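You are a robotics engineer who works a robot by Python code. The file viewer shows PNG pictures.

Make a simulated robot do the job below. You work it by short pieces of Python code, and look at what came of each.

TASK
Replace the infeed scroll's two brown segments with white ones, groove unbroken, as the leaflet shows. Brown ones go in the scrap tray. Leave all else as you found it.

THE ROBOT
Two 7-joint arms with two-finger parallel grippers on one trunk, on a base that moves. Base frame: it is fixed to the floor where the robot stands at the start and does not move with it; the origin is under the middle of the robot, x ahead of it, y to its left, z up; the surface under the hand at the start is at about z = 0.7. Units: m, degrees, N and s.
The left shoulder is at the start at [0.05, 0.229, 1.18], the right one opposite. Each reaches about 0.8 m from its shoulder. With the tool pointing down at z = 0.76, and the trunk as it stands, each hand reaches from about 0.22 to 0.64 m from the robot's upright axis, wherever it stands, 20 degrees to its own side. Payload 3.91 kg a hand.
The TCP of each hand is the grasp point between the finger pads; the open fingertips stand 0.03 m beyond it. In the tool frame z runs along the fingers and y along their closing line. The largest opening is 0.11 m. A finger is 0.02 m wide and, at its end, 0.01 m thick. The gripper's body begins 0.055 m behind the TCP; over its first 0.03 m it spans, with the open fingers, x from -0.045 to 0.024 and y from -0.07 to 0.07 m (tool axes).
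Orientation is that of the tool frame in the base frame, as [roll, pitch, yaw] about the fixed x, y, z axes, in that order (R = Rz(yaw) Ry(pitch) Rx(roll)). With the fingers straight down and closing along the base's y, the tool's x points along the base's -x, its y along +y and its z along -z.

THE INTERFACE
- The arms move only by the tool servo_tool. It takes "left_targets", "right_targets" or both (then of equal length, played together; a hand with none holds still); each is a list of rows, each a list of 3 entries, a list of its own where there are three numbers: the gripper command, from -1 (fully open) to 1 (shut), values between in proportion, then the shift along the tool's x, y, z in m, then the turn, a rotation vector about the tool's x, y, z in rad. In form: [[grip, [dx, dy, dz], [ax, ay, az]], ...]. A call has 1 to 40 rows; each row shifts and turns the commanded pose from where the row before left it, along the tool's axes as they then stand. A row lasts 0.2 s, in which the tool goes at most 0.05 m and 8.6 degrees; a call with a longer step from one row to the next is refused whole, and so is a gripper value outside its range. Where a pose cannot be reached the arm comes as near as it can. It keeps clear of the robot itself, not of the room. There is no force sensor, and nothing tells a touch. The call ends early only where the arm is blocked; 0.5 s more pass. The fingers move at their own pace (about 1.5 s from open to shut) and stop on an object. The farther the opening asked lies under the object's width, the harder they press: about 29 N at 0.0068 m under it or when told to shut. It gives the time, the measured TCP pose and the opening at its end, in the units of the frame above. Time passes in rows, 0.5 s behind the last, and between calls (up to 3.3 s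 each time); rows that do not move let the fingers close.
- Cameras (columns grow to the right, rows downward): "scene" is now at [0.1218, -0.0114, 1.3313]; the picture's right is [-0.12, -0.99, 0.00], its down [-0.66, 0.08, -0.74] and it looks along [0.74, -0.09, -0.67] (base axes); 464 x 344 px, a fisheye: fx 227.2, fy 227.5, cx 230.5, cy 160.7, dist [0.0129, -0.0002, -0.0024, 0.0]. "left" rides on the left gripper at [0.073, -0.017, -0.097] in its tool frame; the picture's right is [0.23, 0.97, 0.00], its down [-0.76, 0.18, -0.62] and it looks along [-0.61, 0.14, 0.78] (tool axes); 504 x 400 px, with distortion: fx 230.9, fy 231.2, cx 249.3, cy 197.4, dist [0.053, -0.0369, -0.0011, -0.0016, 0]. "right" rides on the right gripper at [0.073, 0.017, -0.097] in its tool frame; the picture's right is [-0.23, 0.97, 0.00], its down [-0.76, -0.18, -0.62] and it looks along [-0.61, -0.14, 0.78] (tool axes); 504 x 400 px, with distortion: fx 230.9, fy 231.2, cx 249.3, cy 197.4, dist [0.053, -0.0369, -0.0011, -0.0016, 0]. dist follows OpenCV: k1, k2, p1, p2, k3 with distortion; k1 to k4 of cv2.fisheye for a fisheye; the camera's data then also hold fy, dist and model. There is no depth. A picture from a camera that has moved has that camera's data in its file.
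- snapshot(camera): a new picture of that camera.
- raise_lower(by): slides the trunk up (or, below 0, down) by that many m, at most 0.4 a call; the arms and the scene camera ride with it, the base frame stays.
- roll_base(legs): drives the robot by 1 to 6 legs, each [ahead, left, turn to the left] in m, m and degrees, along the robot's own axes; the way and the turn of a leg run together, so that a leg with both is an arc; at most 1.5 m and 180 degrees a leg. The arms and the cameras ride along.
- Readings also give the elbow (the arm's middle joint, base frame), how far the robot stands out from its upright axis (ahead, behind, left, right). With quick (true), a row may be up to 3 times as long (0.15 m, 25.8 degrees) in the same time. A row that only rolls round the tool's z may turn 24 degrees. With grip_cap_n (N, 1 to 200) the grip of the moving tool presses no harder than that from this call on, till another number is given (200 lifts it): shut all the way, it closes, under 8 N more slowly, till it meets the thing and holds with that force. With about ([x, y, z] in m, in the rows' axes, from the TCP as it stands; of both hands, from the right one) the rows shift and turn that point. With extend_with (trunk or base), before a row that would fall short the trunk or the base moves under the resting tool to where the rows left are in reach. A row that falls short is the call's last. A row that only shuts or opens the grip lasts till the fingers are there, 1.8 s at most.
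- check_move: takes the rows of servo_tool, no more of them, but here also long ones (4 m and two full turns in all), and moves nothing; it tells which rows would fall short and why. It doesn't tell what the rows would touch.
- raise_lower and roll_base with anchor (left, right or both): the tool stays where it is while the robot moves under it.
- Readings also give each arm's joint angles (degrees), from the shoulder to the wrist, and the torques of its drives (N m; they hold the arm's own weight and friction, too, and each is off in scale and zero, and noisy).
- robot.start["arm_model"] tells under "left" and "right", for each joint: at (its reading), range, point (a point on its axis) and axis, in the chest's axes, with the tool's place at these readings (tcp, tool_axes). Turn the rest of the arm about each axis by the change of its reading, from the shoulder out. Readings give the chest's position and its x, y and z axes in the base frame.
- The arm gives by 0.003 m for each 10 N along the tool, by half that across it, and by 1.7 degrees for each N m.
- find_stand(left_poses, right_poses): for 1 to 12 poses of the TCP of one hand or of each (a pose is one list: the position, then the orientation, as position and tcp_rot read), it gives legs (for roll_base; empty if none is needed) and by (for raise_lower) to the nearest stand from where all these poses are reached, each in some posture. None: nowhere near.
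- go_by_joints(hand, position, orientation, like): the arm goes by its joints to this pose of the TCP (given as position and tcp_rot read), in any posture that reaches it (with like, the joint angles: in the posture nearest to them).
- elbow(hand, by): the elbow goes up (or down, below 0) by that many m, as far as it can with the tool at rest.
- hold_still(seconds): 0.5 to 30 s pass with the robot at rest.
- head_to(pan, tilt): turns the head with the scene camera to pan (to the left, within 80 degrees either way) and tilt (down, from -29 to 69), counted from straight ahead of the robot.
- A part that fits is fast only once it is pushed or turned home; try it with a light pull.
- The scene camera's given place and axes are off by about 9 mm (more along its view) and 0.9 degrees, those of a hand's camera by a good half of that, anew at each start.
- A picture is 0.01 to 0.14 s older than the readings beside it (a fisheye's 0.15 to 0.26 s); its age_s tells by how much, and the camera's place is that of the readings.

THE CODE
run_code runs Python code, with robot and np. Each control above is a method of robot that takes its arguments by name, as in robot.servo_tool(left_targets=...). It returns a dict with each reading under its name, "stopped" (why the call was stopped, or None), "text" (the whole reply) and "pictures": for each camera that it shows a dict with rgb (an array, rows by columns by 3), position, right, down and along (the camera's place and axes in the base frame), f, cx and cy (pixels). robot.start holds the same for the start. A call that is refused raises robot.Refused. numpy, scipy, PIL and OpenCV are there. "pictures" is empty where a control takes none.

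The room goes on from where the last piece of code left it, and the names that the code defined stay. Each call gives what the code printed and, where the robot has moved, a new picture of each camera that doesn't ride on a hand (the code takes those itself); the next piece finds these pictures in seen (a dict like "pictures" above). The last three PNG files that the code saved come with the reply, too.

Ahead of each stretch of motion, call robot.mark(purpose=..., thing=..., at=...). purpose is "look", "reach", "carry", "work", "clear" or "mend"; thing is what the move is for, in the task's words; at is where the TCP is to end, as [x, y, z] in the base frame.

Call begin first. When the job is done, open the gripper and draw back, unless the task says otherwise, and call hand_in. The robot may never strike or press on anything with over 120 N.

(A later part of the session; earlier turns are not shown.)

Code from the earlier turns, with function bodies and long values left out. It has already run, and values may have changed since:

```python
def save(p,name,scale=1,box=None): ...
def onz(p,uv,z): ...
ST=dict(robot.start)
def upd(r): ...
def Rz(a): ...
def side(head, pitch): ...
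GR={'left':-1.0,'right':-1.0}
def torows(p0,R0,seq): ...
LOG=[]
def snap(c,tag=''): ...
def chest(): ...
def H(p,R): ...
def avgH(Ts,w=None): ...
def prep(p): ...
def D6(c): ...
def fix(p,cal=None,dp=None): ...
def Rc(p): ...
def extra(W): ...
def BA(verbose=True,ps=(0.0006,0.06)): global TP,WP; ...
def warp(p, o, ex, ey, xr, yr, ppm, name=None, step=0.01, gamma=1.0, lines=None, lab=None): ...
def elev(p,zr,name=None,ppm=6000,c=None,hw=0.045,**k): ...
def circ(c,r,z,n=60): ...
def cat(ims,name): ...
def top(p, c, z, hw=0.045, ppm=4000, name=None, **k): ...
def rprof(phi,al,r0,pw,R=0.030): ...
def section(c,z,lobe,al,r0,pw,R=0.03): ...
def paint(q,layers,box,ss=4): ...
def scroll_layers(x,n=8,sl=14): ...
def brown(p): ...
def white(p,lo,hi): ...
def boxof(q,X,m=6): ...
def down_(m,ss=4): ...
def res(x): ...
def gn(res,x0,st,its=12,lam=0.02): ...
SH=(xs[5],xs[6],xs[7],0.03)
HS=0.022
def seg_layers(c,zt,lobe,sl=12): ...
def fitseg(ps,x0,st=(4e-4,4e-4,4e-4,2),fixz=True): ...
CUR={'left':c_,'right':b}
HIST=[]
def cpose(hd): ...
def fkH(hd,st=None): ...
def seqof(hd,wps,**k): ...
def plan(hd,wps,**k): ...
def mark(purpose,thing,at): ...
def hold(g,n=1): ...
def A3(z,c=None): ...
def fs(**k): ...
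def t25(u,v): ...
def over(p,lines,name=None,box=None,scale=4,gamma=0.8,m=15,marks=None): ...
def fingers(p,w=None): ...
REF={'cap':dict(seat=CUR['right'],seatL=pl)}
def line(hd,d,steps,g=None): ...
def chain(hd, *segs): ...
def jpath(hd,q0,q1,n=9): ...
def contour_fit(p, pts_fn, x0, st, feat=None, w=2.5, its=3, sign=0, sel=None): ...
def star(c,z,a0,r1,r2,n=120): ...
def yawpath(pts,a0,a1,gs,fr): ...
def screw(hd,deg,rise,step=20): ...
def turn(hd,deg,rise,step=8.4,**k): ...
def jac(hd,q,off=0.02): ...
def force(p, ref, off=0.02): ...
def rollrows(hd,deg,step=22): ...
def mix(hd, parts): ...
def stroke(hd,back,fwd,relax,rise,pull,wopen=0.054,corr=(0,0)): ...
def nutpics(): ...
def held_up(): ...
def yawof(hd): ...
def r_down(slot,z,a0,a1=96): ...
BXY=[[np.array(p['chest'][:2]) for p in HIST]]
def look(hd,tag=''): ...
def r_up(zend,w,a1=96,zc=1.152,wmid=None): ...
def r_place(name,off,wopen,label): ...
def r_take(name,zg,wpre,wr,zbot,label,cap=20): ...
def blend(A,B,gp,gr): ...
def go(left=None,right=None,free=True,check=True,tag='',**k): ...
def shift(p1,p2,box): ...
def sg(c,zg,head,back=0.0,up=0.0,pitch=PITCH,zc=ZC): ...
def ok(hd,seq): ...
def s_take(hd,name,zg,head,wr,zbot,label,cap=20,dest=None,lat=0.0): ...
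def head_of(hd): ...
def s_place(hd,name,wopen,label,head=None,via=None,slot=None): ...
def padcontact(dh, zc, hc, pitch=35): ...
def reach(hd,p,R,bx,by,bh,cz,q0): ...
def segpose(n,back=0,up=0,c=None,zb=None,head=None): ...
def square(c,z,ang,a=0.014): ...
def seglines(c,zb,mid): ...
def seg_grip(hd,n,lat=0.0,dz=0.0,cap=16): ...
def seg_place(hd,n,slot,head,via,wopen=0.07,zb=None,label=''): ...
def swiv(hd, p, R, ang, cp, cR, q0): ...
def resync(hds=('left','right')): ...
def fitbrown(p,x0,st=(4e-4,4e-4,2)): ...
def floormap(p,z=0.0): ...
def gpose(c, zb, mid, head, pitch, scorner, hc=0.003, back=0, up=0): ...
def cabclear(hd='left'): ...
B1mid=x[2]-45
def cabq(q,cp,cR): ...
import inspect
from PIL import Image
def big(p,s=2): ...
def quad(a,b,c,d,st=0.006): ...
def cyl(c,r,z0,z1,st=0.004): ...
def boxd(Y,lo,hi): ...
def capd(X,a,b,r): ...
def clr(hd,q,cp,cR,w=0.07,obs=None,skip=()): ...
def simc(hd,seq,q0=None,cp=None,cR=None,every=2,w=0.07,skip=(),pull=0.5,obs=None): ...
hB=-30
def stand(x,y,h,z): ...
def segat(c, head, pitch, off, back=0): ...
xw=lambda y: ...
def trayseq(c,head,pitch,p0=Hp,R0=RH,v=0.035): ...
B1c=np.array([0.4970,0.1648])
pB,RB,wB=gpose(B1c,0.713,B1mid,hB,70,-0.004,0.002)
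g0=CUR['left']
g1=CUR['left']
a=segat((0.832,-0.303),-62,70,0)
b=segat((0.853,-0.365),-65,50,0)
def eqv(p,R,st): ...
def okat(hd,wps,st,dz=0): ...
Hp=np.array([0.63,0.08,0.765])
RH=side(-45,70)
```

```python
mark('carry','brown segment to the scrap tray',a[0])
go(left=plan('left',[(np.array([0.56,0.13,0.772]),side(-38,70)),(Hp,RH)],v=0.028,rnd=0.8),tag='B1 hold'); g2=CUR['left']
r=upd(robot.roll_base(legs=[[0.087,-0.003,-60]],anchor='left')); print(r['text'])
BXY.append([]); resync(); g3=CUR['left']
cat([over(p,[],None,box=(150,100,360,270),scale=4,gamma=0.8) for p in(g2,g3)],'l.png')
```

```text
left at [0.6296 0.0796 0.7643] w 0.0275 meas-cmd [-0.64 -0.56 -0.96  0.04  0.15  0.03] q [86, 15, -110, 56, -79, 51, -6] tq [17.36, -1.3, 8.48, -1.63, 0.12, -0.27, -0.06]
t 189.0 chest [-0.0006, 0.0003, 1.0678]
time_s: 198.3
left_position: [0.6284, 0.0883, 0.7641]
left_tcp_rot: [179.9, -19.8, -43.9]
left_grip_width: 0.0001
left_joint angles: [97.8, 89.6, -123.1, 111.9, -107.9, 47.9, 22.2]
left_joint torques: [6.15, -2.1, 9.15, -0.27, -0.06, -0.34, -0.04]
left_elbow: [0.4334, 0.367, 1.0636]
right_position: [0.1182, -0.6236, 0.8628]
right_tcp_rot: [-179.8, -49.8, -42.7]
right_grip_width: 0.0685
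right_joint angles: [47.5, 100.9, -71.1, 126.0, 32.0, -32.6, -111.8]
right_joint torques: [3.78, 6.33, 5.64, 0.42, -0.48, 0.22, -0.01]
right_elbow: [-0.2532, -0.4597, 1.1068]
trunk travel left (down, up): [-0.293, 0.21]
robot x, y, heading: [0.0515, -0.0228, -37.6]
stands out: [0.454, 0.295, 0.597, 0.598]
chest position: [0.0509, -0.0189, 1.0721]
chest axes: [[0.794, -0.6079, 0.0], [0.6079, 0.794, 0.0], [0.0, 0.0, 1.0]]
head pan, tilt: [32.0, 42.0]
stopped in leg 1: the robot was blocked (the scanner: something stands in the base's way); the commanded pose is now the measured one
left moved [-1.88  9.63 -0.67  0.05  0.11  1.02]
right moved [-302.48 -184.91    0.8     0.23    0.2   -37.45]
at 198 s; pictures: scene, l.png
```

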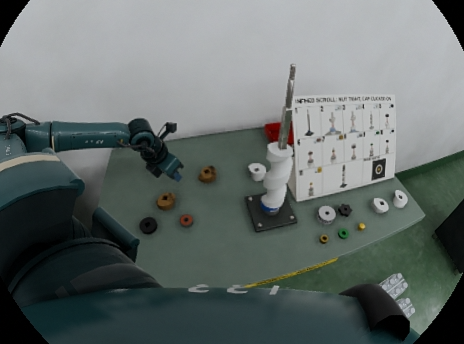

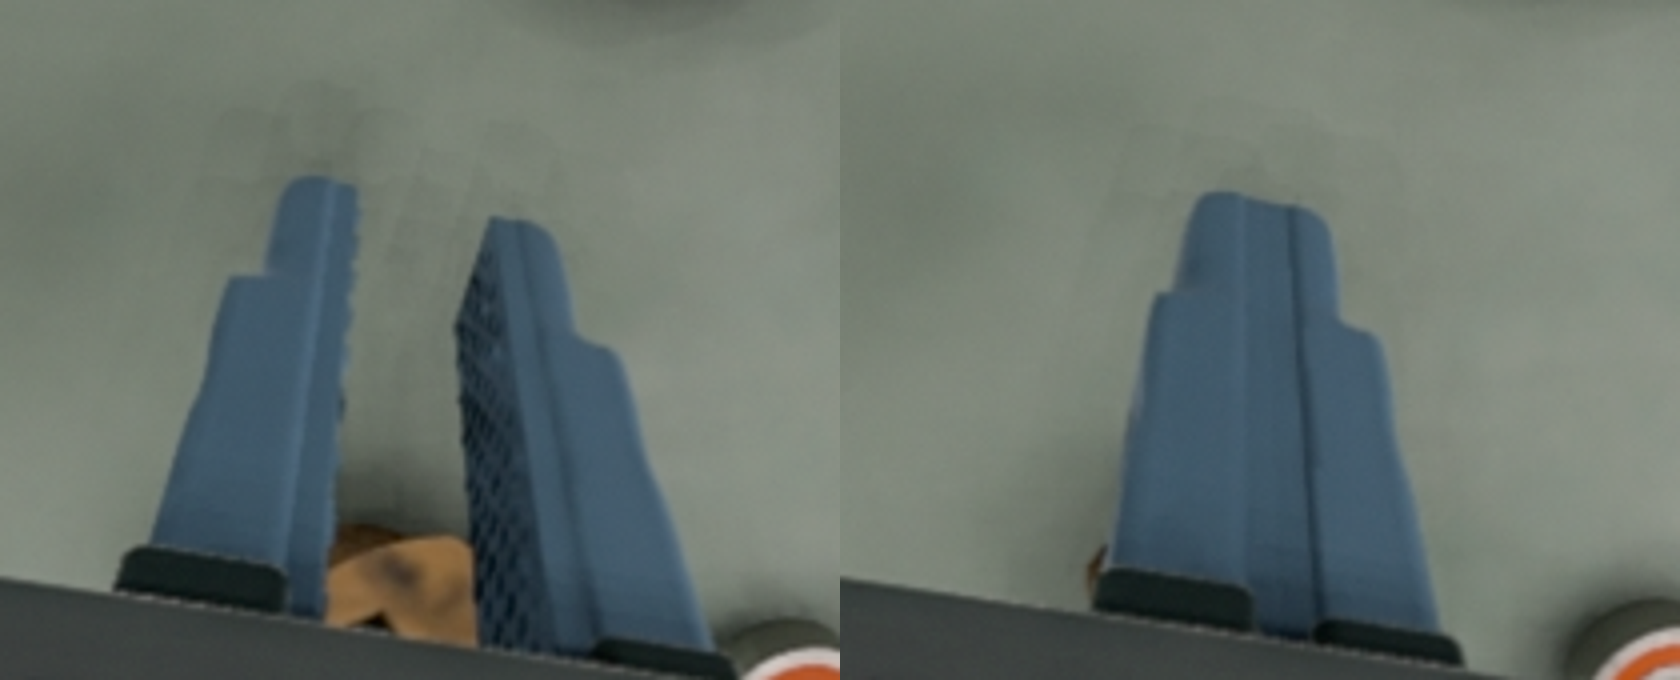

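```python
ps=snap('scene'); save(ps,'s.png',2.4); save(g3,'l.png',2); pr=CUR['right']; save(pr,'r.png',2)
```

```text
at 198 s; pictures: s.png, l.png, r.png
```

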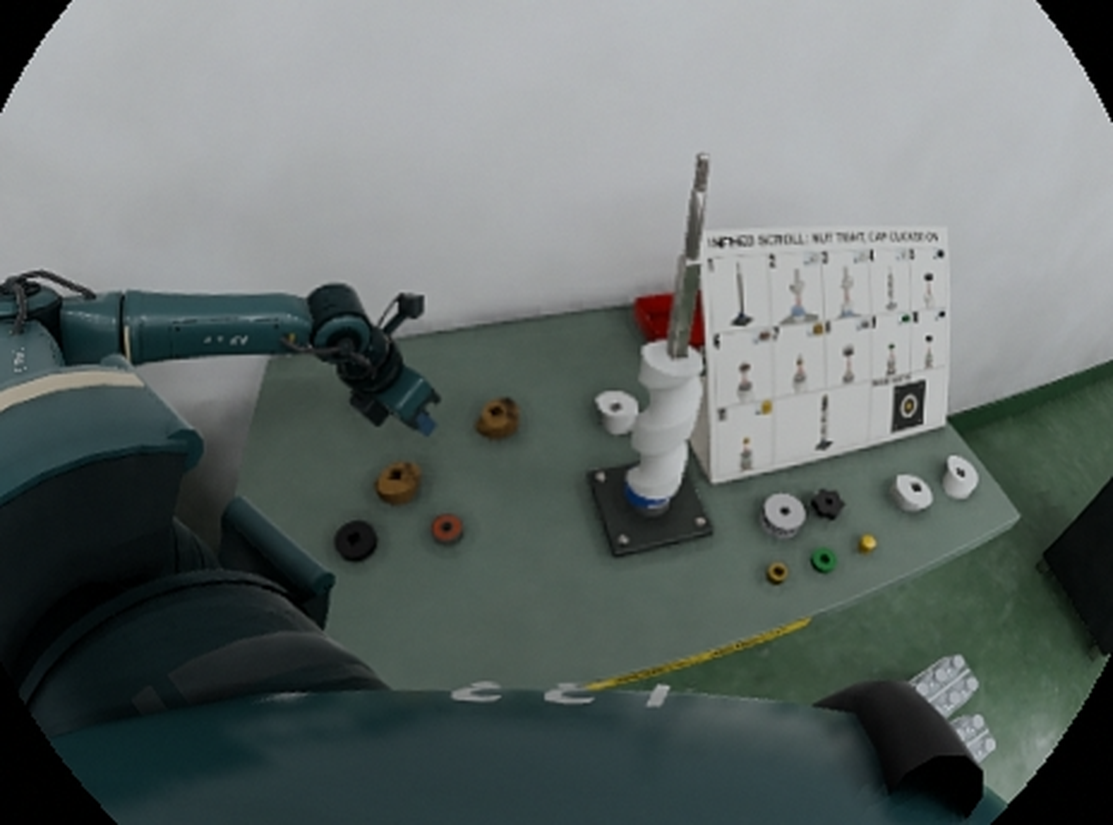

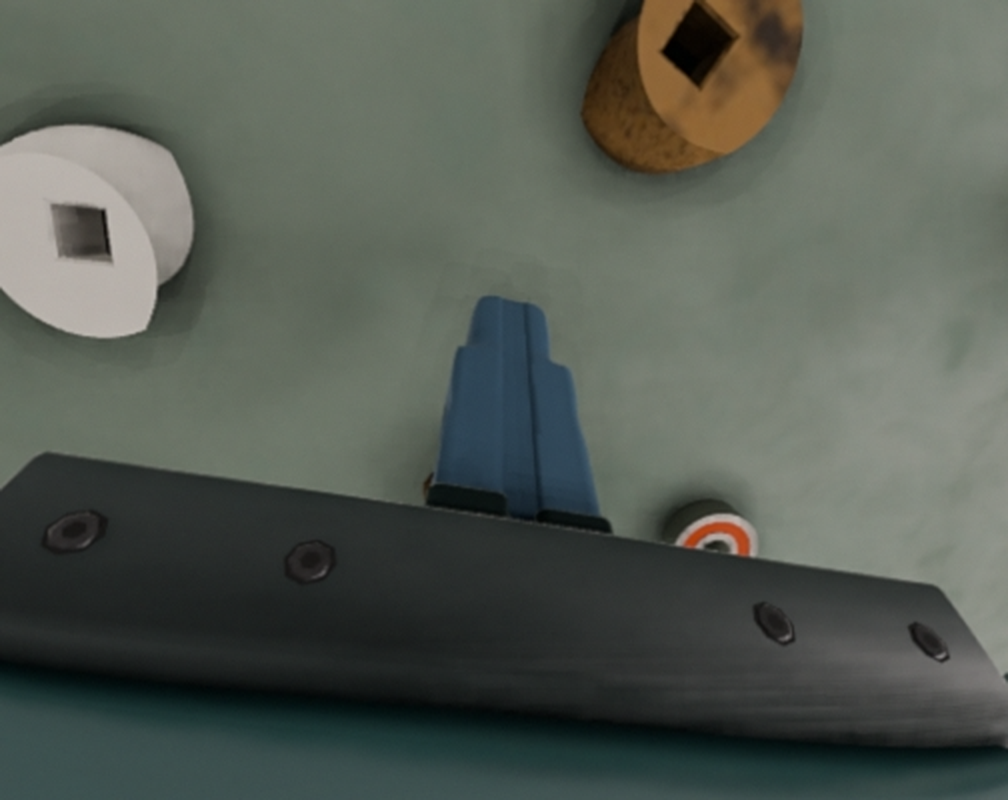

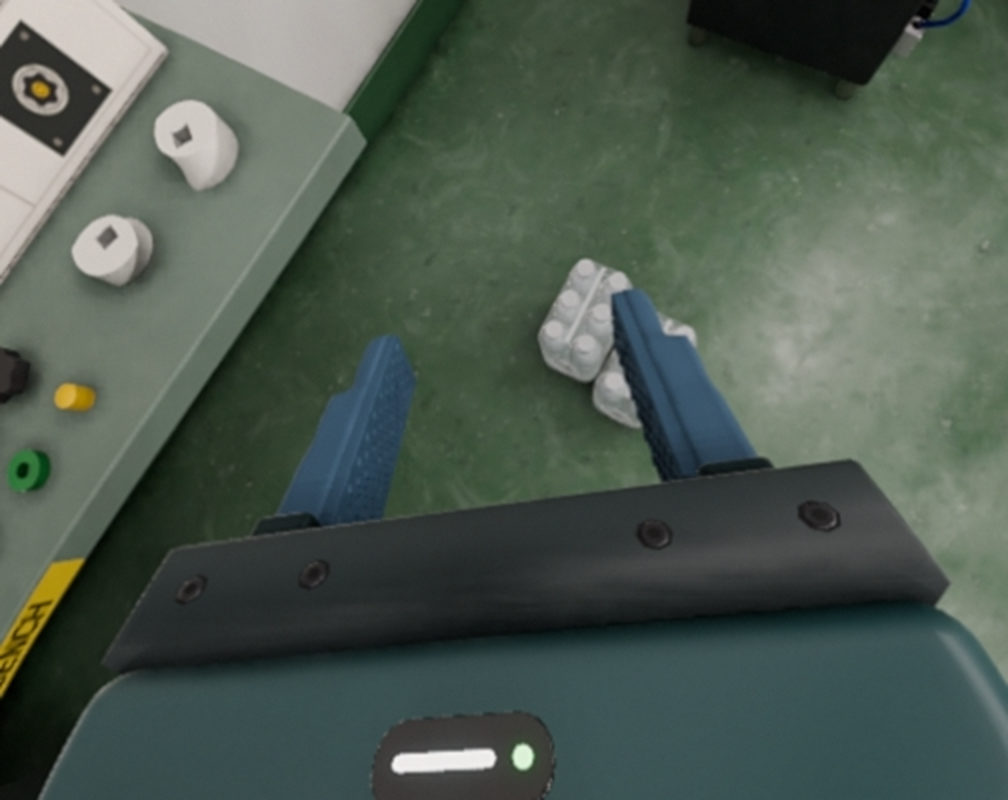

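```python
idx=[i for i,p in enumerate(LOG) if p['cam']!='scene' and p['along'][0]<-0.1]
for i in idx: print(i,LOG[i]['cam'],LOG[i]['tag'],np.round(LOG[i]['position'],2),np.round(LOG[i]['along'],2))
print(len(LOG))
```

```text
9 right cap hover [ 0.54 -0.11  1.26] [-0.25 -0.57 -0.78]
11 right cap grip [ 0.55 -0.11  1.23] [-0.25 -0.57 -0.78]
13 right cap up [ 0.54 -0.11  1.26] [-0.25 -0.57 -0.78]
15 right  [ 0.44 -0.28  1.2 ] [-0.2  -0.59 -0.78]
23 right nut 120 [ 0.59 -0.19  1.21] [-0.62  0.07 -0.78]
134 left B1 pre [0.53 0.16 0.87] [-0.33  0.03 -0.94]
135 left B1 regrip [0.53 0.17 0.86] [-0.33  0.02 -0.94]
136 left B1 lift [0.53 0.17 0.89] [-0.33  0.03 -0.94]
137 left B1 hold [0.67 0.07 0.88] [-0.32  0.11 -0.94]
138 left  [0.66 0.08 0.88] [-0.32  0.11 -0.94]
141
at 198 s; pictures: none, as the robot has not moved
```

```python
def gam(p,g=0.55,s=1.6):
    a=(255*(p['rgb']/255.)**g).astype(np.uint8); return Image.fromarray(a).resize((int(a.shape[1]*s),int(a.shape[0]*s)),Image.LANCZOS)
cat([gam(LOG[23]),gam(LOG[15])],'a.png')
cat([gam(LOG[136]),gam(LOG[9])],'b.png')
gam(seen['scene'],0.5,1).save('c.png')
sc=[p for p in LOG if p['cam']=='scene']; cat([gam(sc[0],0.5,2),gam(sc[-2],0.5,2)],'c.png')
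```

```text
at 198 s; pictures: a.png, b.png, c.png
```

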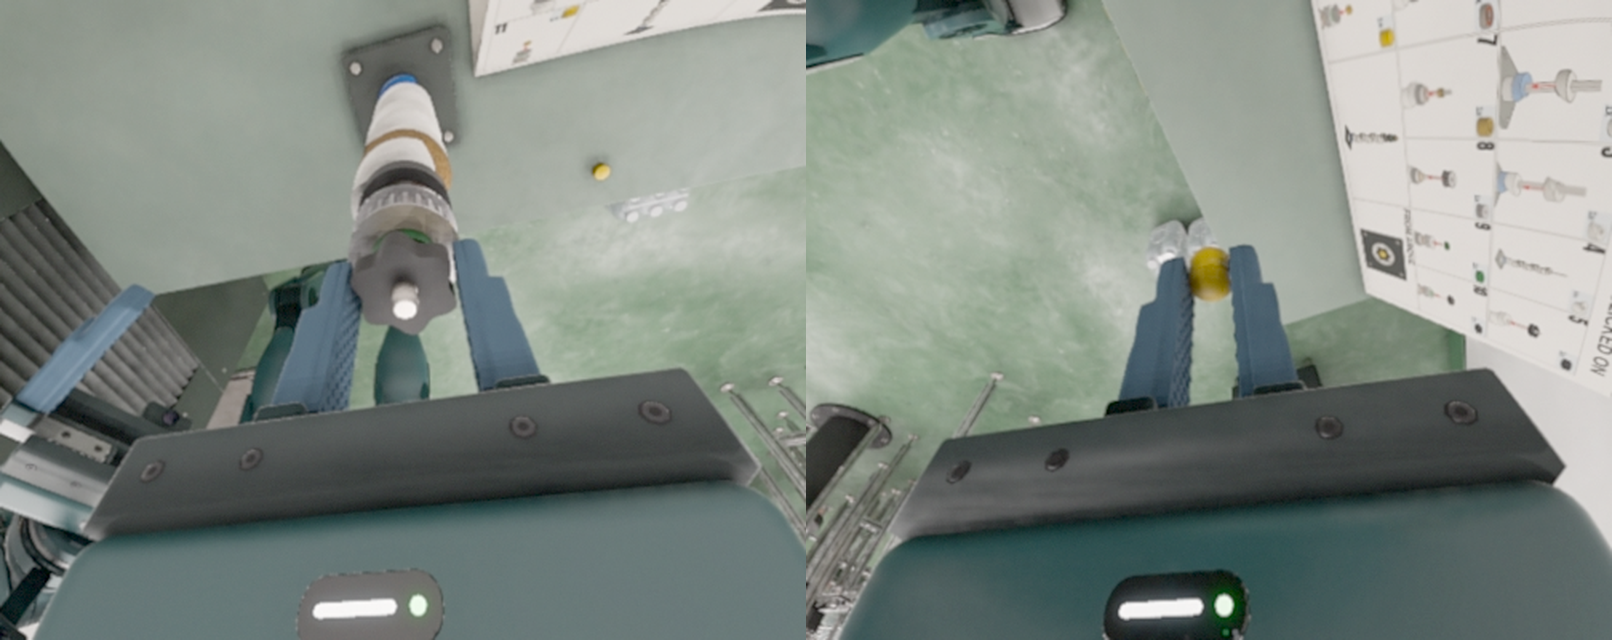

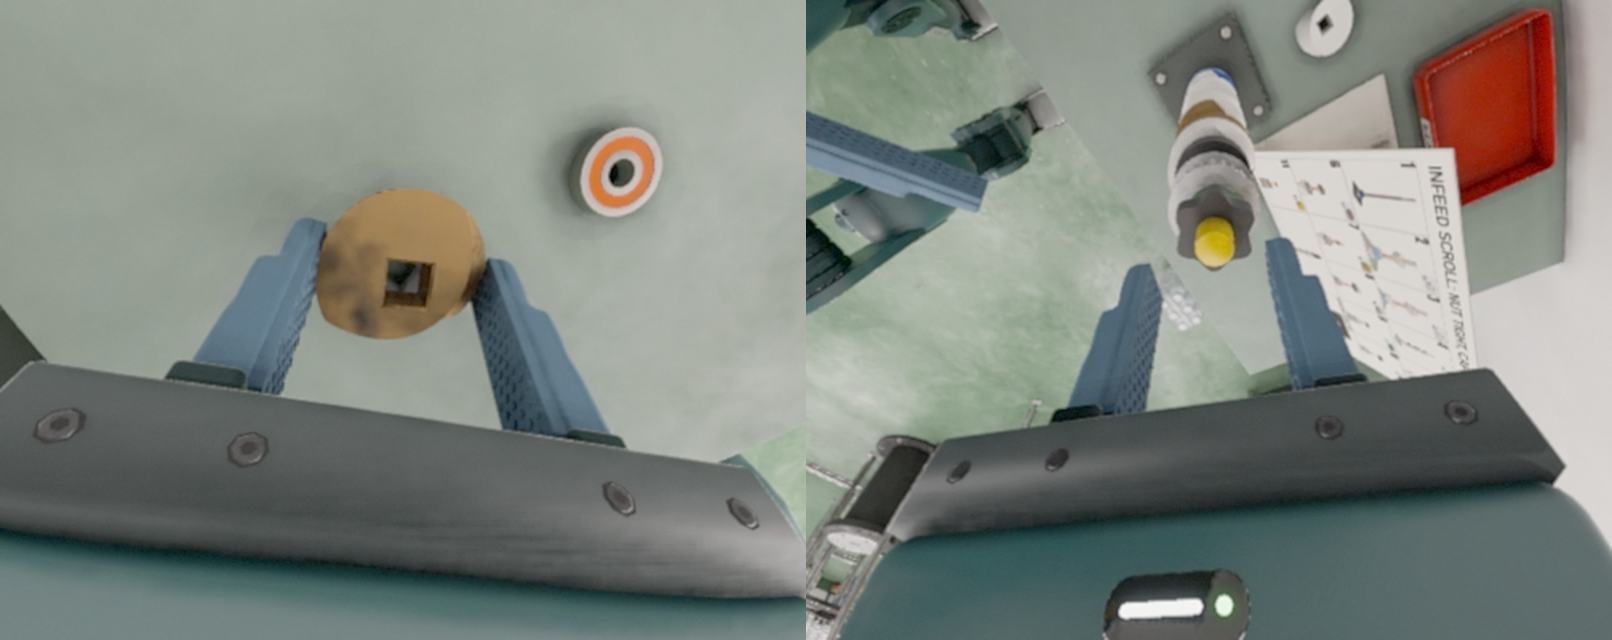

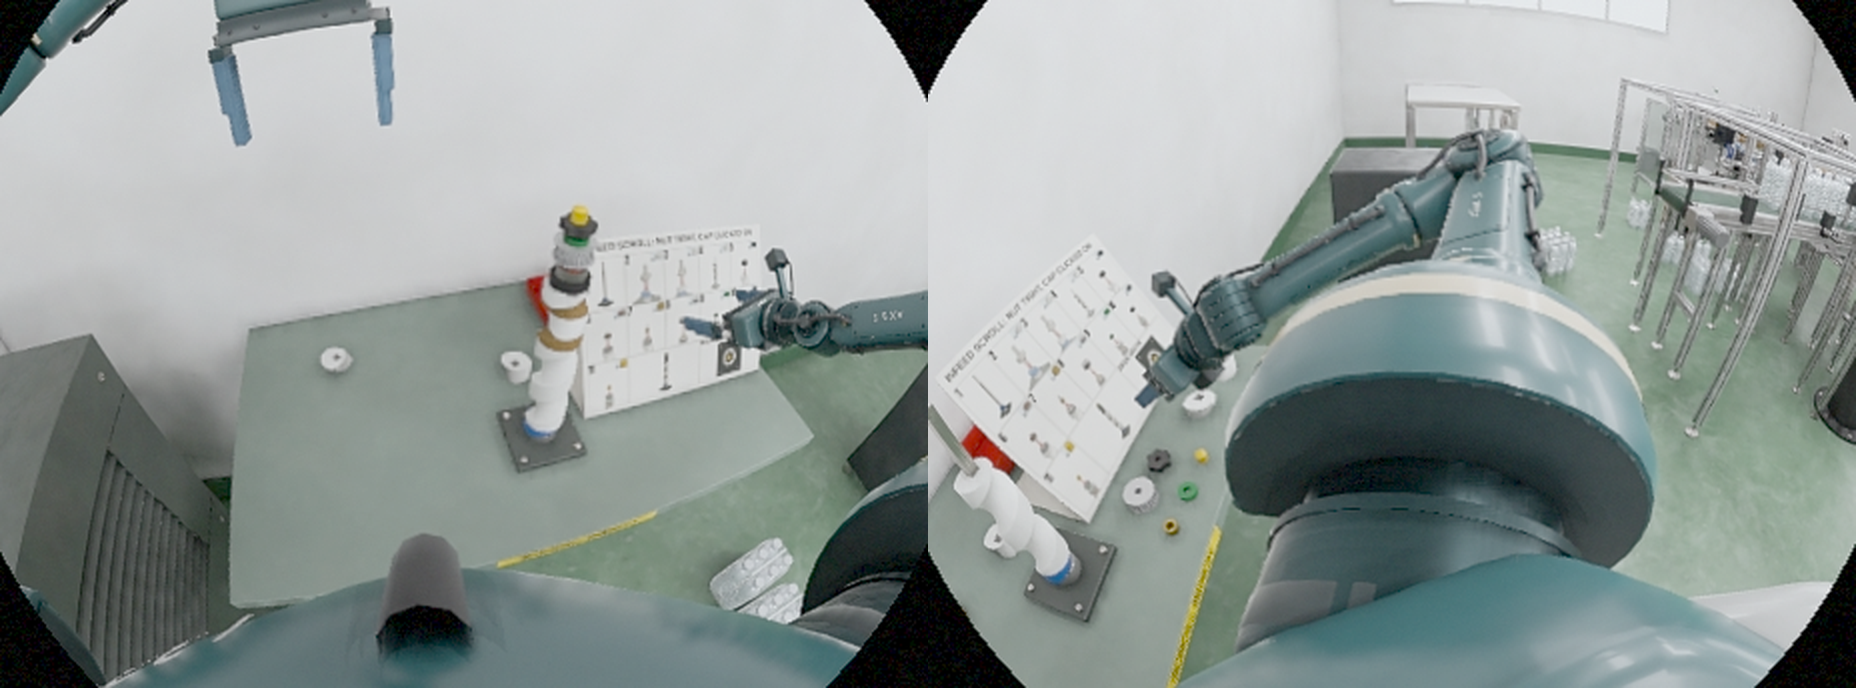

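```python
def gcrop(p,box,s,g=0.55):
    a=(255*(p['rgb']/255.)**g).astype(np.uint8); return Image.fromarray(a).crop(box).resize((int((box[2]-box[0])*s),int((box[3]-box[1])*s)),Image.LANCZOS)
cat([gcrop(LOG[9],(0,0,200,220),4.5),gcrop(LOG[11],(0,0,200,220),4.5)],'a.png')
cat([gcrop(LOG[15],(0,0,200,120),4.5),gcrop(LOG[23],(100,150,300,280),4.5)],'b.png')
for i,uv in((9,(149,67)),(9,(112,12)),(15,(145,5)),(9,(120,90))):
    for z in(0.0,0.1,0.2): print(i,uv,z,onz(LOG[i],np.array(uv,float),z))
```

```text
9 (149, 67) 0.0 [ 0.0181 -0.1217  0.    ]
9 (149, 67) 0.1 [ 0.0596 -0.1207  0.1   ]
9 (149, 67) 0.2 [ 0.1011 -0.1197  0.2   ]
9 (112, 12) 0.0 [0.0066 0.106  0.    ]
9 (112, 12) 0.1 [0.049 0.089 0.1  ]
9 (112, 12) 0.2 [0.0914 0.0719 0.2   ]
15 (145, 5) 0.0 [ 0.0435 -0.1354  0.    ]
15 (145, 5) 0.1 [ 0.0763 -0.1475  0.1   ]
15 (145, 5) 0.2 [ 0.1091 -0.1596  0.2   ]
9 (120, 90) 0.0 [-0.1815 -0.1481  0.    ]
9 (120, 90) 0.1 [-0.1242 -0.145   0.1   ]
9 (120, 90) 0.2 [-0.0669 -0.142   0.2   ]
at 198 s; pictures: a.png, b.png
```

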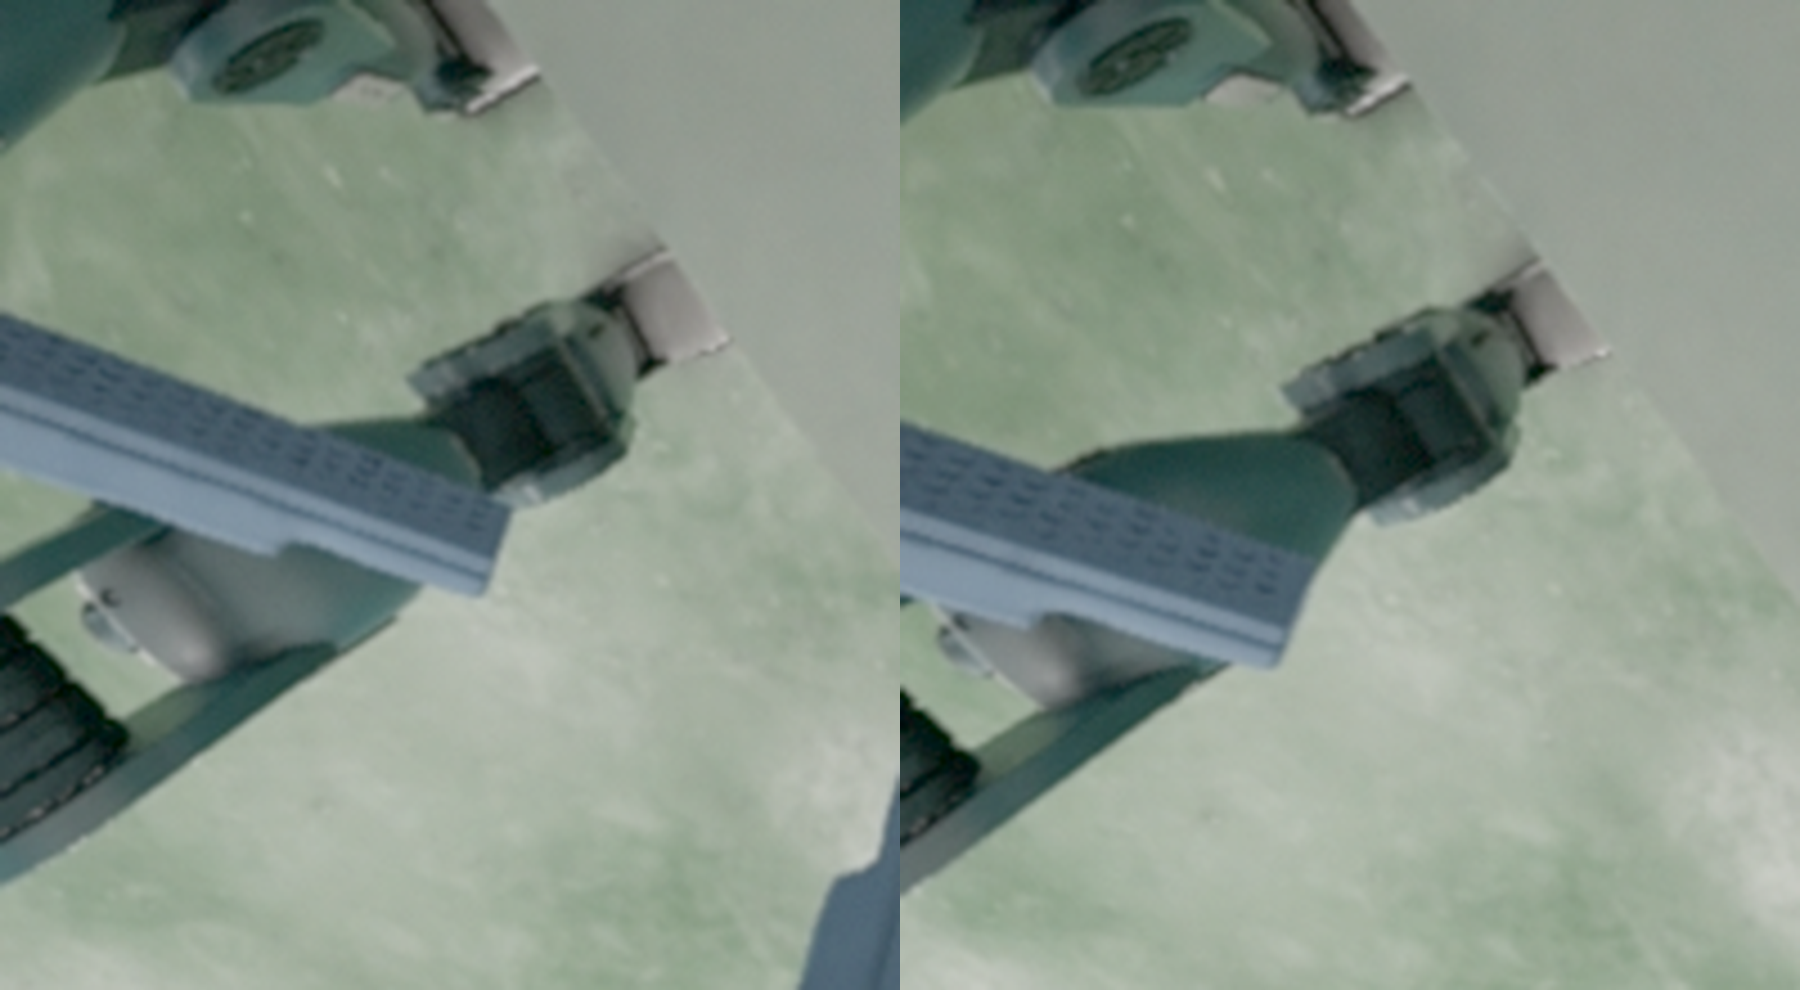

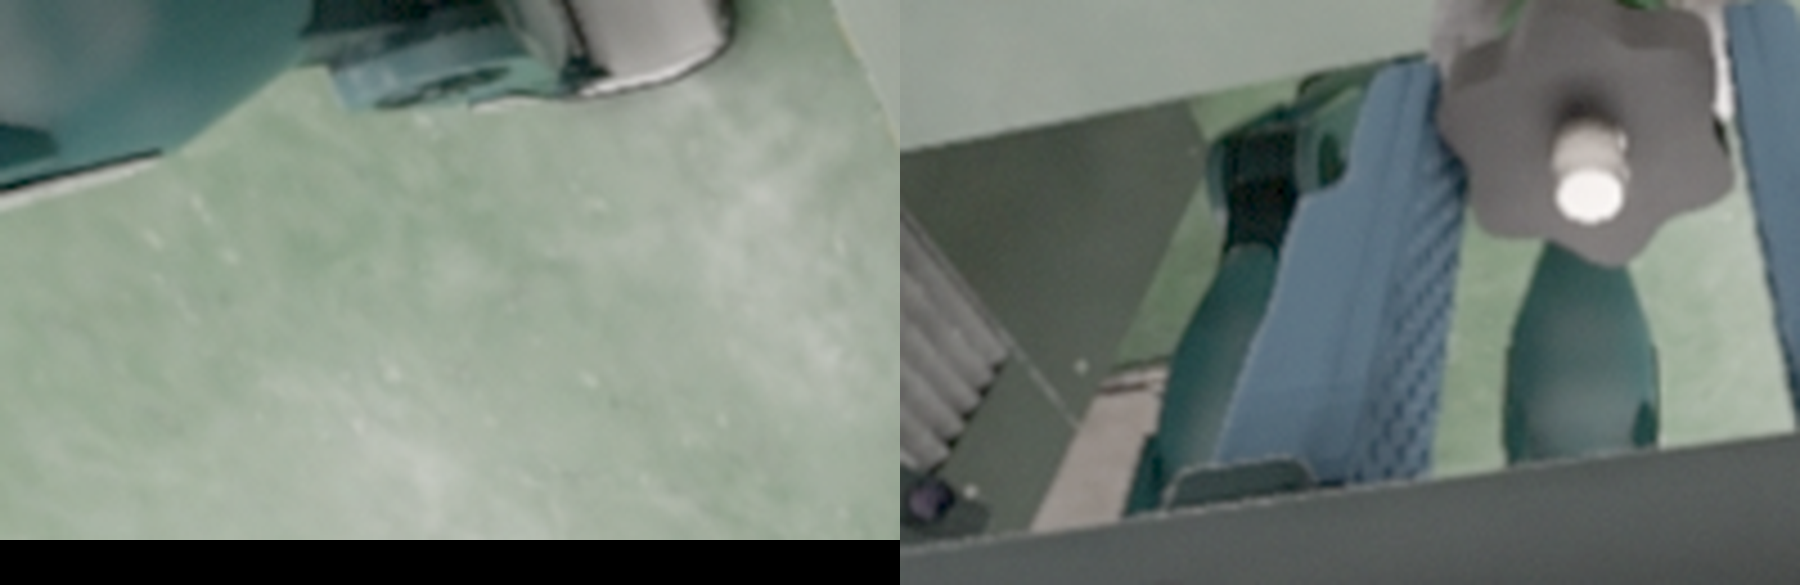

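```python
p=LOG[23]
for nm,uv in(('board near-left',(1100,385)),('board near-right',(1168,370)),('board far-left',(1035,528)),('board far-right',(1130,510)),('cab floor 1',(1210,145)),('cab floor 2',(1105,370)),('knee R',(1580,460)),('ankle L',(1255,200))):
    u=np.array([(uv[0]-900)/4.5+100,uv[1]/4.5+150]); print(nm,[np.round(onz(p,u,z),2) for z in(0,0.14,0.4)])
# left-looking scene pictures
print([ (i,p['tag'],np.round(p['along'],2)) for i,p in enumerate(LOG) if p['cam']!='scene' and p['along'][1]>0.35])
```

```text
board near-left [array([-0.65,  0.76,  0.  ]), array([-0.51,  0.65,  0.14]), array([-0.24,  0.45,  0.4 ])]
board near-right [array([-0.63,  0.63,  0.  ]), array([-0.49,  0.54,  0.14]), array([-0.23,  0.36,  0.4 ])]
board far-left [array([-1.02,  1.03,  0.  ]), array([-0.84,  0.89,  0.14]), array([-0.49,  0.63,  0.4 ])]
board far-right [array([-0.99,  0.83,  0.  ]), array([-0.81,  0.72,  0.14]), array([-0.47,  0.5 ,  0.4 ])]
cab floor 1 [array([-0.19,  0.41,  0.  ]), array([-0.1 ,  0.35,  0.14]), array([0.07, 0.22, 0.4 ])]
cab floor 2 [array([-0.61,  0.73,  0.  ]), array([-0.48,  0.63,  0.14]), array([-0.22,  0.43,  0.4 ])]
knee R [array([-0.94, -0.03,  0.  ]), array([-0.76, -0.05,  0.14]), array([-0.43, -0.08,  0.4 ])]
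ankle L [array([-0.29,  0.38,  0.  ]), array([-0.19,  0.32,  0.14]), array([-0.  ,  0.19,  0.4 ])]
[(2, 'scroll', array([ 0.17,  0.49, -0.86])), (5, '', array([ 0.17,  0.49, -0.86])), (6, '', array([ 0.17,  0.49, -0.86])), (8, '', array([ 0.17,  0.49, -0.86])), (19, 'nut hover', array([ 0.34,  0.52, -0.78])), (21, 'nut grip', array([ 0.37,  0.5 , -0.78])), (70, 'bearing pre', array([ 0.25,  0.51, -0.82])), (72, '', array([ 0.25,  0.51, -0.82])), (74, '', array([ 0.25,  0.51, -0.82])), (78, '', array([ 0.25,  0.51, -0.82])), (80, '', array([ 0.25,  0.52, -0.82])), (82, '', array([ 0.25,  0.52, -0.82])), (98, 'B1 hover', array([ 0.27,  0.39, -0.88])), (100, '', array([ 0.27,  0.39, -0.88])), (102, '', array([ 0.27,  0.39, -0.88]))]
at 198 s; pictures: none, as the robot has not moved
```

```python
for i,p in enumerate(HIST):
    if p['tag'][:2] in('W1','W2','B1','B2') or p['tag'][:4] in ('disc','bear','pull','wash','spac'): print(i,p['cam'],p['tag'],p['w'],np.round(p['Tm'][:3,3],3))
ims=[]
for n in('W1','B1','W2','B2'):
    ks=[k for k in('seat','up','low') if k in REF[n]]; print(n,list(REF[n].keys()))
    cat([over(REF[n][k],[],None,scale=3.2,box=(165,100,335,250),gamma=1) for k in ks],n+'.png'); ims.append(Image.open(n+'.png'))
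def vcat(ims,name):
    o=Image.new('RGB',(max(i.width for i in ims),sum(i.height for i in ims)));y=0
    for i in ims:o.paste(i,(0,y));y+=i.height
    o.save(name)
vcat(ims[:2],'a.png'); vcat(ims[2:],'b.png'); save(g2,'c.png',2)
```

```text
21 right washer hover 0.0463 [ 0.515 -0.177  1.113]
22 right washer grip 0.0291 [ 0.515 -0.179  1.106]
23 right washer up 0.0291 [ 0.517 -0.179  1.153]
24 right washer low 0.0272 [ 0.402 -0.365  0.74 ]
25 right washer free 0.0461 [ 0.403 -0.366  0.731]
26 right pulley hover 0.0659 [ 0.515 -0.179  1.112]
27 right pulley grip 0.0497 [ 0.515 -0.178  1.085]
28 right pulley up 0.0493 [ 0.514 -0.18   1.152]
29 right pulley low 0.0491 [ 0.468 -0.329  0.741]
30 right pulley free 0.0661 [ 0.468 -0.332  0.735]
31 right spacer hover 0.0398 [ 0.515 -0.179  1.083]
32 right spacer grip 0.02 [ 0.515 -0.179  1.073]
33 right spacer up 0.02 [ 0.516 -0.178  1.157]
34 left spacer low/bearing hover 0.0604 [ 0.496 -0.146  1.066]
35 right spacer low/bearing hover 0.02 [ 0.396 -0.302  0.74 ]
36 right spacer free 0.0381 [ 0.396 -0.302  0.734]
37 left bearing pre 0.054 [ 0.508 -0.164  1.057]
38 right bearing pre 0.0751 [ 0.412 -0.3    1.075]
39 left bearing grip 0.0337 [ 0.507 -0.163  1.056]
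40 left bearing up 0.0337 [ 0.505 -0.165  1.147]
41 left bearing low 0.0337 [0.49  0.071 0.737]
42 left bearing free 0.0578 [0.491 0.07  0.729]
43 left disc hover 0.0682 [ 0.502 -0.158  1.049]
44 left disc grip 0.0487 [ 0.507 -0.163  1.043]
45 left disc up 0.0487 [ 0.505 -0.163  1.148]
46 left disc low/W1 hover 0.0487 [0.478 0.173 0.733]
47 right disc low/W1 hover 0.0751 [ 0.492 -0.176  1.029]
48 left disc free 0.0676 [0.479 0.172 0.728]
49 left W1 pre 0.0742 [ 0.46  -0.018  1.086]
50 right W1 pre 0.0679 [ 0.5   -0.176  1.021]
51 right W1 grip 0.0486 [ 0.5   -0.176  1.023]
52 right W1 lift 0.0486 [ 0.502 -0.178  1.053]
53 right W1 up 0.0486 [ 0.5   -0.177  1.15 ]
54 right W1 low 0.0486 [ 0.454 -0.531  0.736]
55 right W1 free 0.0696 [ 0.452 -0.53   0.728]
56 left B1 hover 0.0722 [ 0.517 -0.158  1.006]
57 right B1 hover 0.0736 [ 0.395 -0.273  1.03 ]
58 left B1 grip 0.0496 [ 0.516 -0.164  1.   ]
59 left B1 lift 0.0494 [ 0.517 -0.164  1.034]
60 left W2 hover 0.0494 [0.601 0.002 1.028]
61 right W2 hover 0.072 [ 0.497 -0.188  0.982]
62 right W2 grip 0.0483 [ 0.501 -0.19   0.978]
63 right W2 lift 0.0484 [ 0.501 -0.189  1.012]
64 right W2 up 0.0484 [ 0.5   -0.19   1.149]
65 right W2 wait 0.0484 [ 0.469 -0.344  1.116]
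68 left W2 low/B2 hover 0.0725 [ 0.499 -0.16   0.96 ]
69 right W2 low/B2 hover 0.0484 [ 0.457 -0.631  0.733]
70 right W2 free 0.0685 [ 0.457 -0.631  0.73 ]
71 left B2 grip 0.0483 [ 0.504 -0.166  0.956]
72 left B2 up 0.0479 [ 0.503 -0.163  1.147]
73 right B2 up 0.0685 [ 0.436 -0.592  0.857]
74 left B2 low 0.0477 [0.658 0.003 0.735]
75 left B2 free 0.0696 [0.657 0.002 0.729]
76 left B1 way 0.0801 [0.534 0.116 0.808]
77 right B1 way 0.0685 [ 0.422 -0.438  0.863]
78 left B1 hover2 0.0801 [0.487 0.172 0.772]
80 left B1 pre 0.0801 [0.491 0.165 0.753]
81 left B1 regrip 0.058 [0.491 0.169 0.745]
82 left B1 lift 0.0571 [0.491 0.168 0.777]
83 left B1 hold 0.0275 [0.629 0.079 0.764]
W1 ['hover', 'pre', 'seat', 'seatO', 'off', 'lift', 'up', 'upO', 'low', 'free']
B1 ['hover', 'pre', 'seat', 'seatO', 'off']
W2 ['hover', 'pre', 'seat', 'seatO', 'off', 'lift', 'up', 'low', 'free']
B2 ['hover', 'pre', 'seat', 'seatO', 'off', 'up', 'low', 'free']
at 198 s; pictures: a.png, b.png, c.png
```

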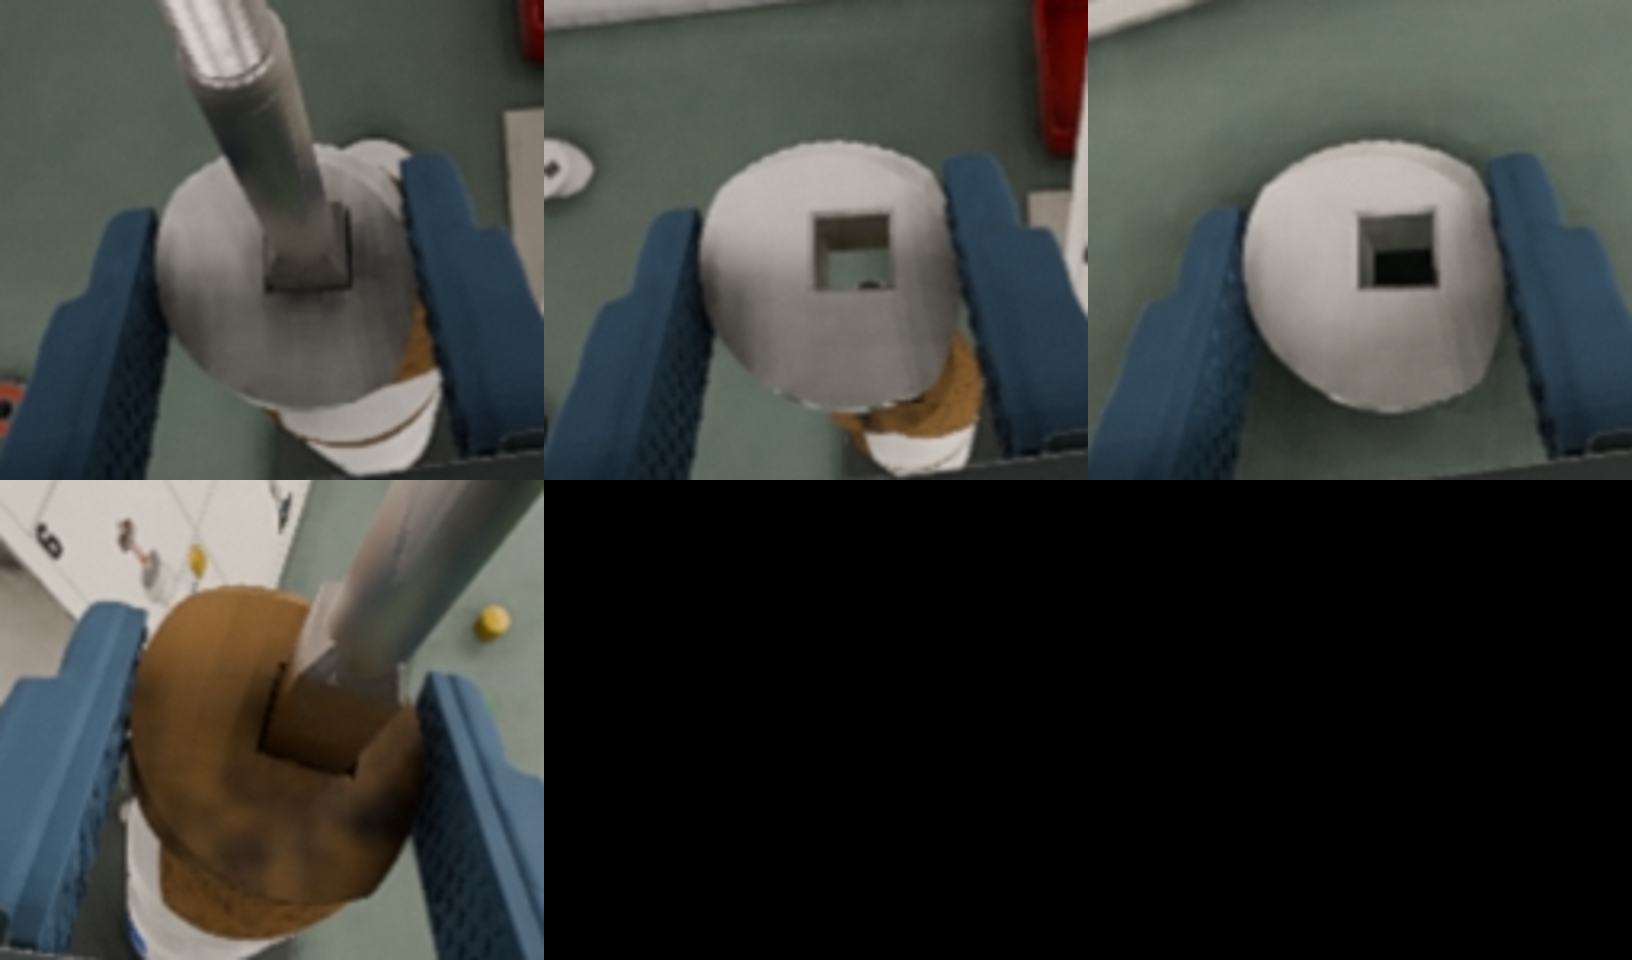

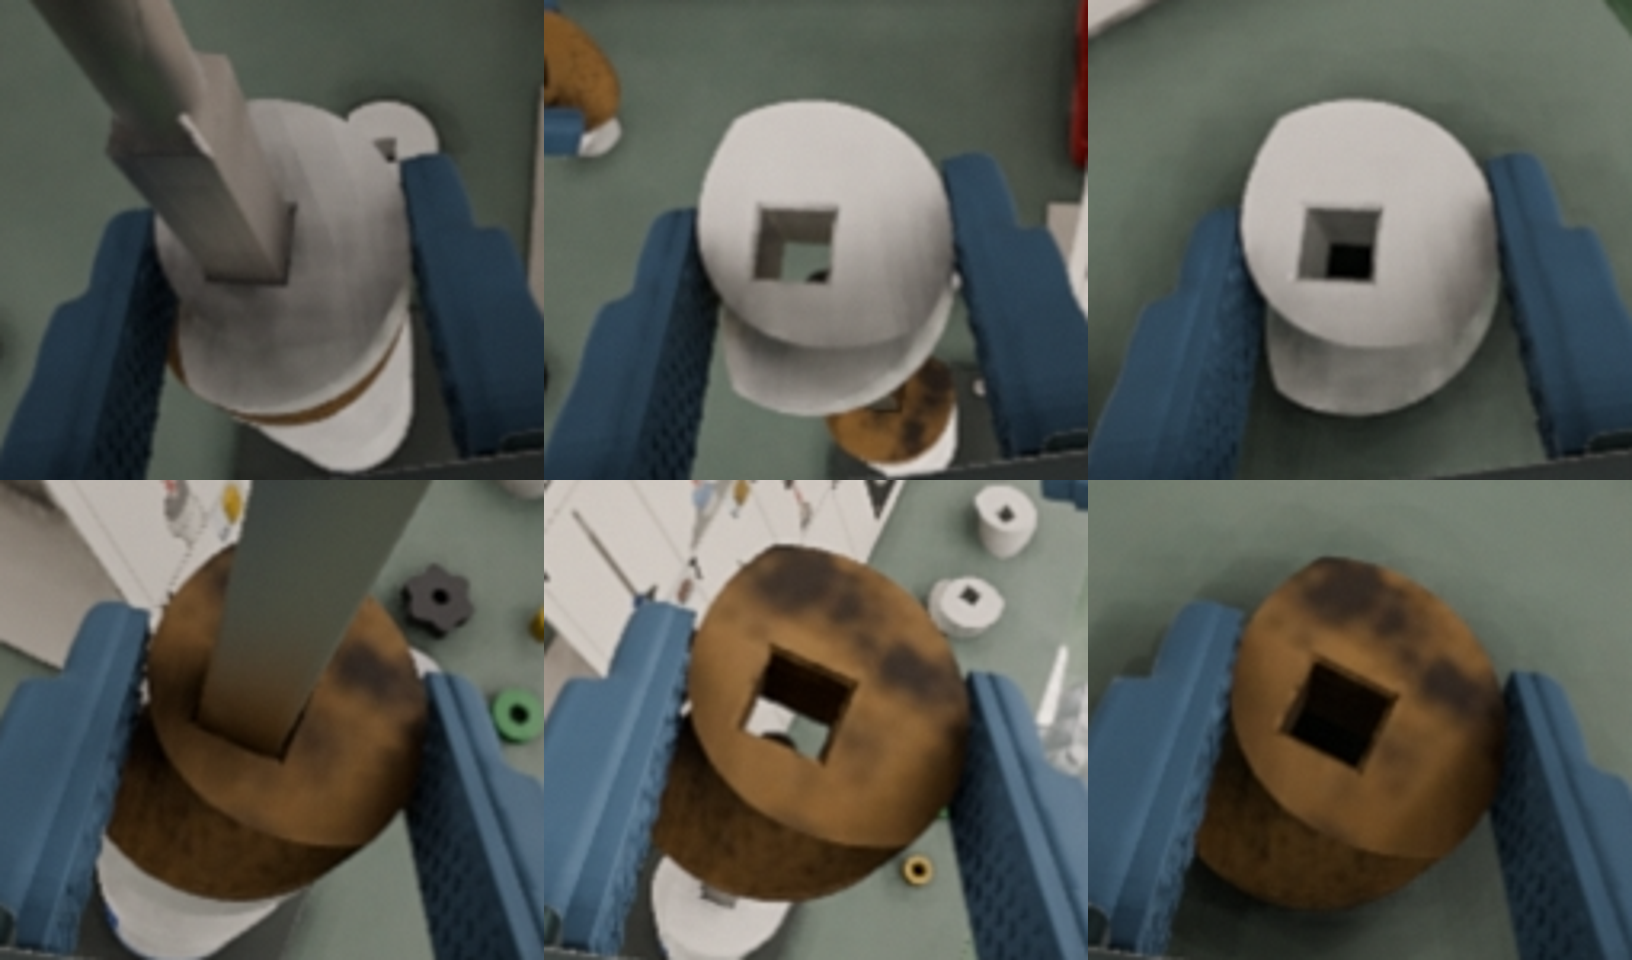

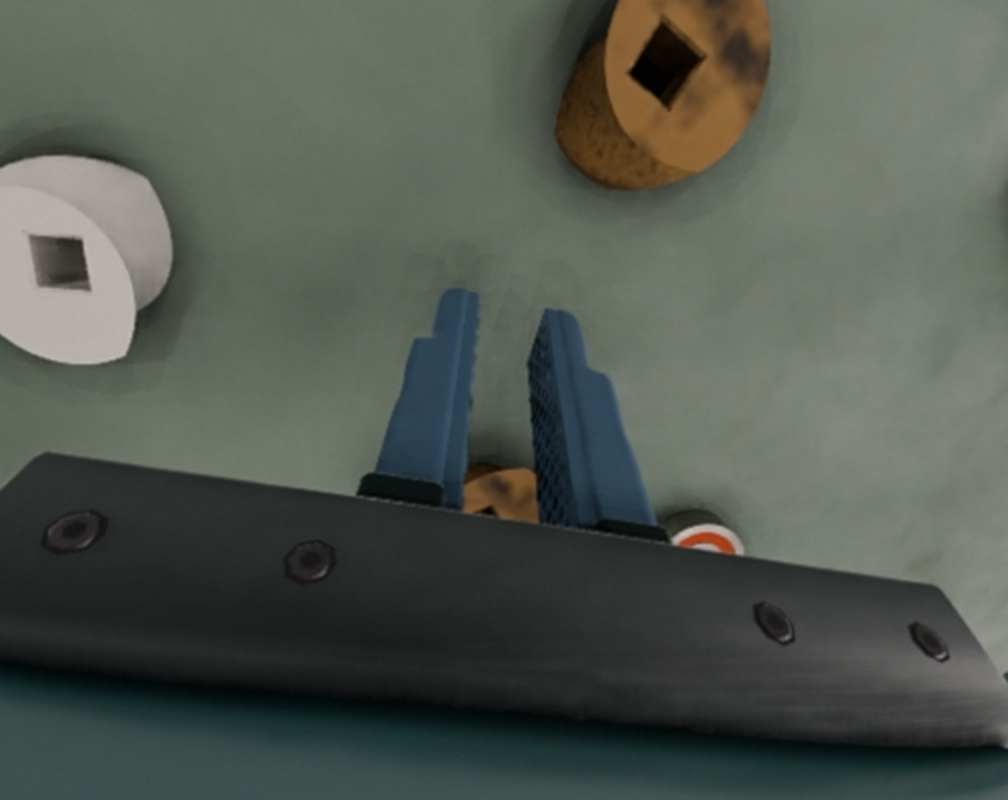

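```python
def segl(T,full=True):
    # outline of a segment whose frame T has its origin at the bottom centre and x along mid
    L=[np.r_[s_,s_[:1]] for s_ in(section((0,0),HS,45,*SH),section((0,0),0,-45,*SH))]+[square((0,0),HS,0),square((0,0),0,0)]
    return [l@T[:3,:3].T+T[:3,3] for l in L]
Ts=H(np.r_[B1c,0.713],Rz(B1mid))
pre=HIST[80]
ims=[over(pre,segl(Ts)+fingers(pre),None,box=(180,105,330,235),scale=4.5,gamma=0.8),over(g0,segl(Ts)+fingers(g0),None,box=(180,105,330,235),scale=4.5,gamma=0.8),over(g1,segl(g1['T']@np.linalg.inv(g0['T'])@Ts)+fingers(g1),None,box=(180,105,330,235),scale=4.5,gamma=0.8)]
cat(ims,'a.png')
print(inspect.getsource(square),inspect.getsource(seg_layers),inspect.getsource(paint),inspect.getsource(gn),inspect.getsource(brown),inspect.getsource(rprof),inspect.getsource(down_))
```

```text
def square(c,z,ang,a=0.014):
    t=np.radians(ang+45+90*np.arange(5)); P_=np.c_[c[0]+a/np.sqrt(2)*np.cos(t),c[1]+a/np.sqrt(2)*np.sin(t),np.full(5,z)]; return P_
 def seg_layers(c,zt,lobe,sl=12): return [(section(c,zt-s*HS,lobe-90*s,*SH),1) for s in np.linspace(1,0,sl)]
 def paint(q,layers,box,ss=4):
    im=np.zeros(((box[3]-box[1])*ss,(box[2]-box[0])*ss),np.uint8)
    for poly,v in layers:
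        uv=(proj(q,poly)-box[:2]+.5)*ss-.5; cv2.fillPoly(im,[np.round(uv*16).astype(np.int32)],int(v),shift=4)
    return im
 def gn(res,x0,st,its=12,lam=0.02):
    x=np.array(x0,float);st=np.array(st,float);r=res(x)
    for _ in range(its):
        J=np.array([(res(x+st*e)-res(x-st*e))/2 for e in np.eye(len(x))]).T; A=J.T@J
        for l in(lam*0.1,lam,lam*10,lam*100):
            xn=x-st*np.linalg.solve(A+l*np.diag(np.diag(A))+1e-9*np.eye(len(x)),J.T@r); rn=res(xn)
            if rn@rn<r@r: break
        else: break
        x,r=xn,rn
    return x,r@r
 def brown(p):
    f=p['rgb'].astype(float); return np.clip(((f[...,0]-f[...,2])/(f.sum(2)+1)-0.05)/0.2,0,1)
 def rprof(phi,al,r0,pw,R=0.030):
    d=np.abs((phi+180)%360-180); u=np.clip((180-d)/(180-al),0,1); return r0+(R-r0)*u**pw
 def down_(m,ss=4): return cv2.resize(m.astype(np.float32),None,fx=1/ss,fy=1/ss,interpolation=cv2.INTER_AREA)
at 198 s; pictures: none, as the robot has not moved
```

View a.png

```text
The path a.png is not an absolute path, it should start with `/`. Maybe you meant /a.png?
```

```python
cat(ims,'d.png')
```

```text
at 198 s; pictures: none, as the robot has not moved
```

```python
cat([i.resize((640,555)) for i in ims],'d.png')
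```

```text
at 198 s; pictures: d.png
```

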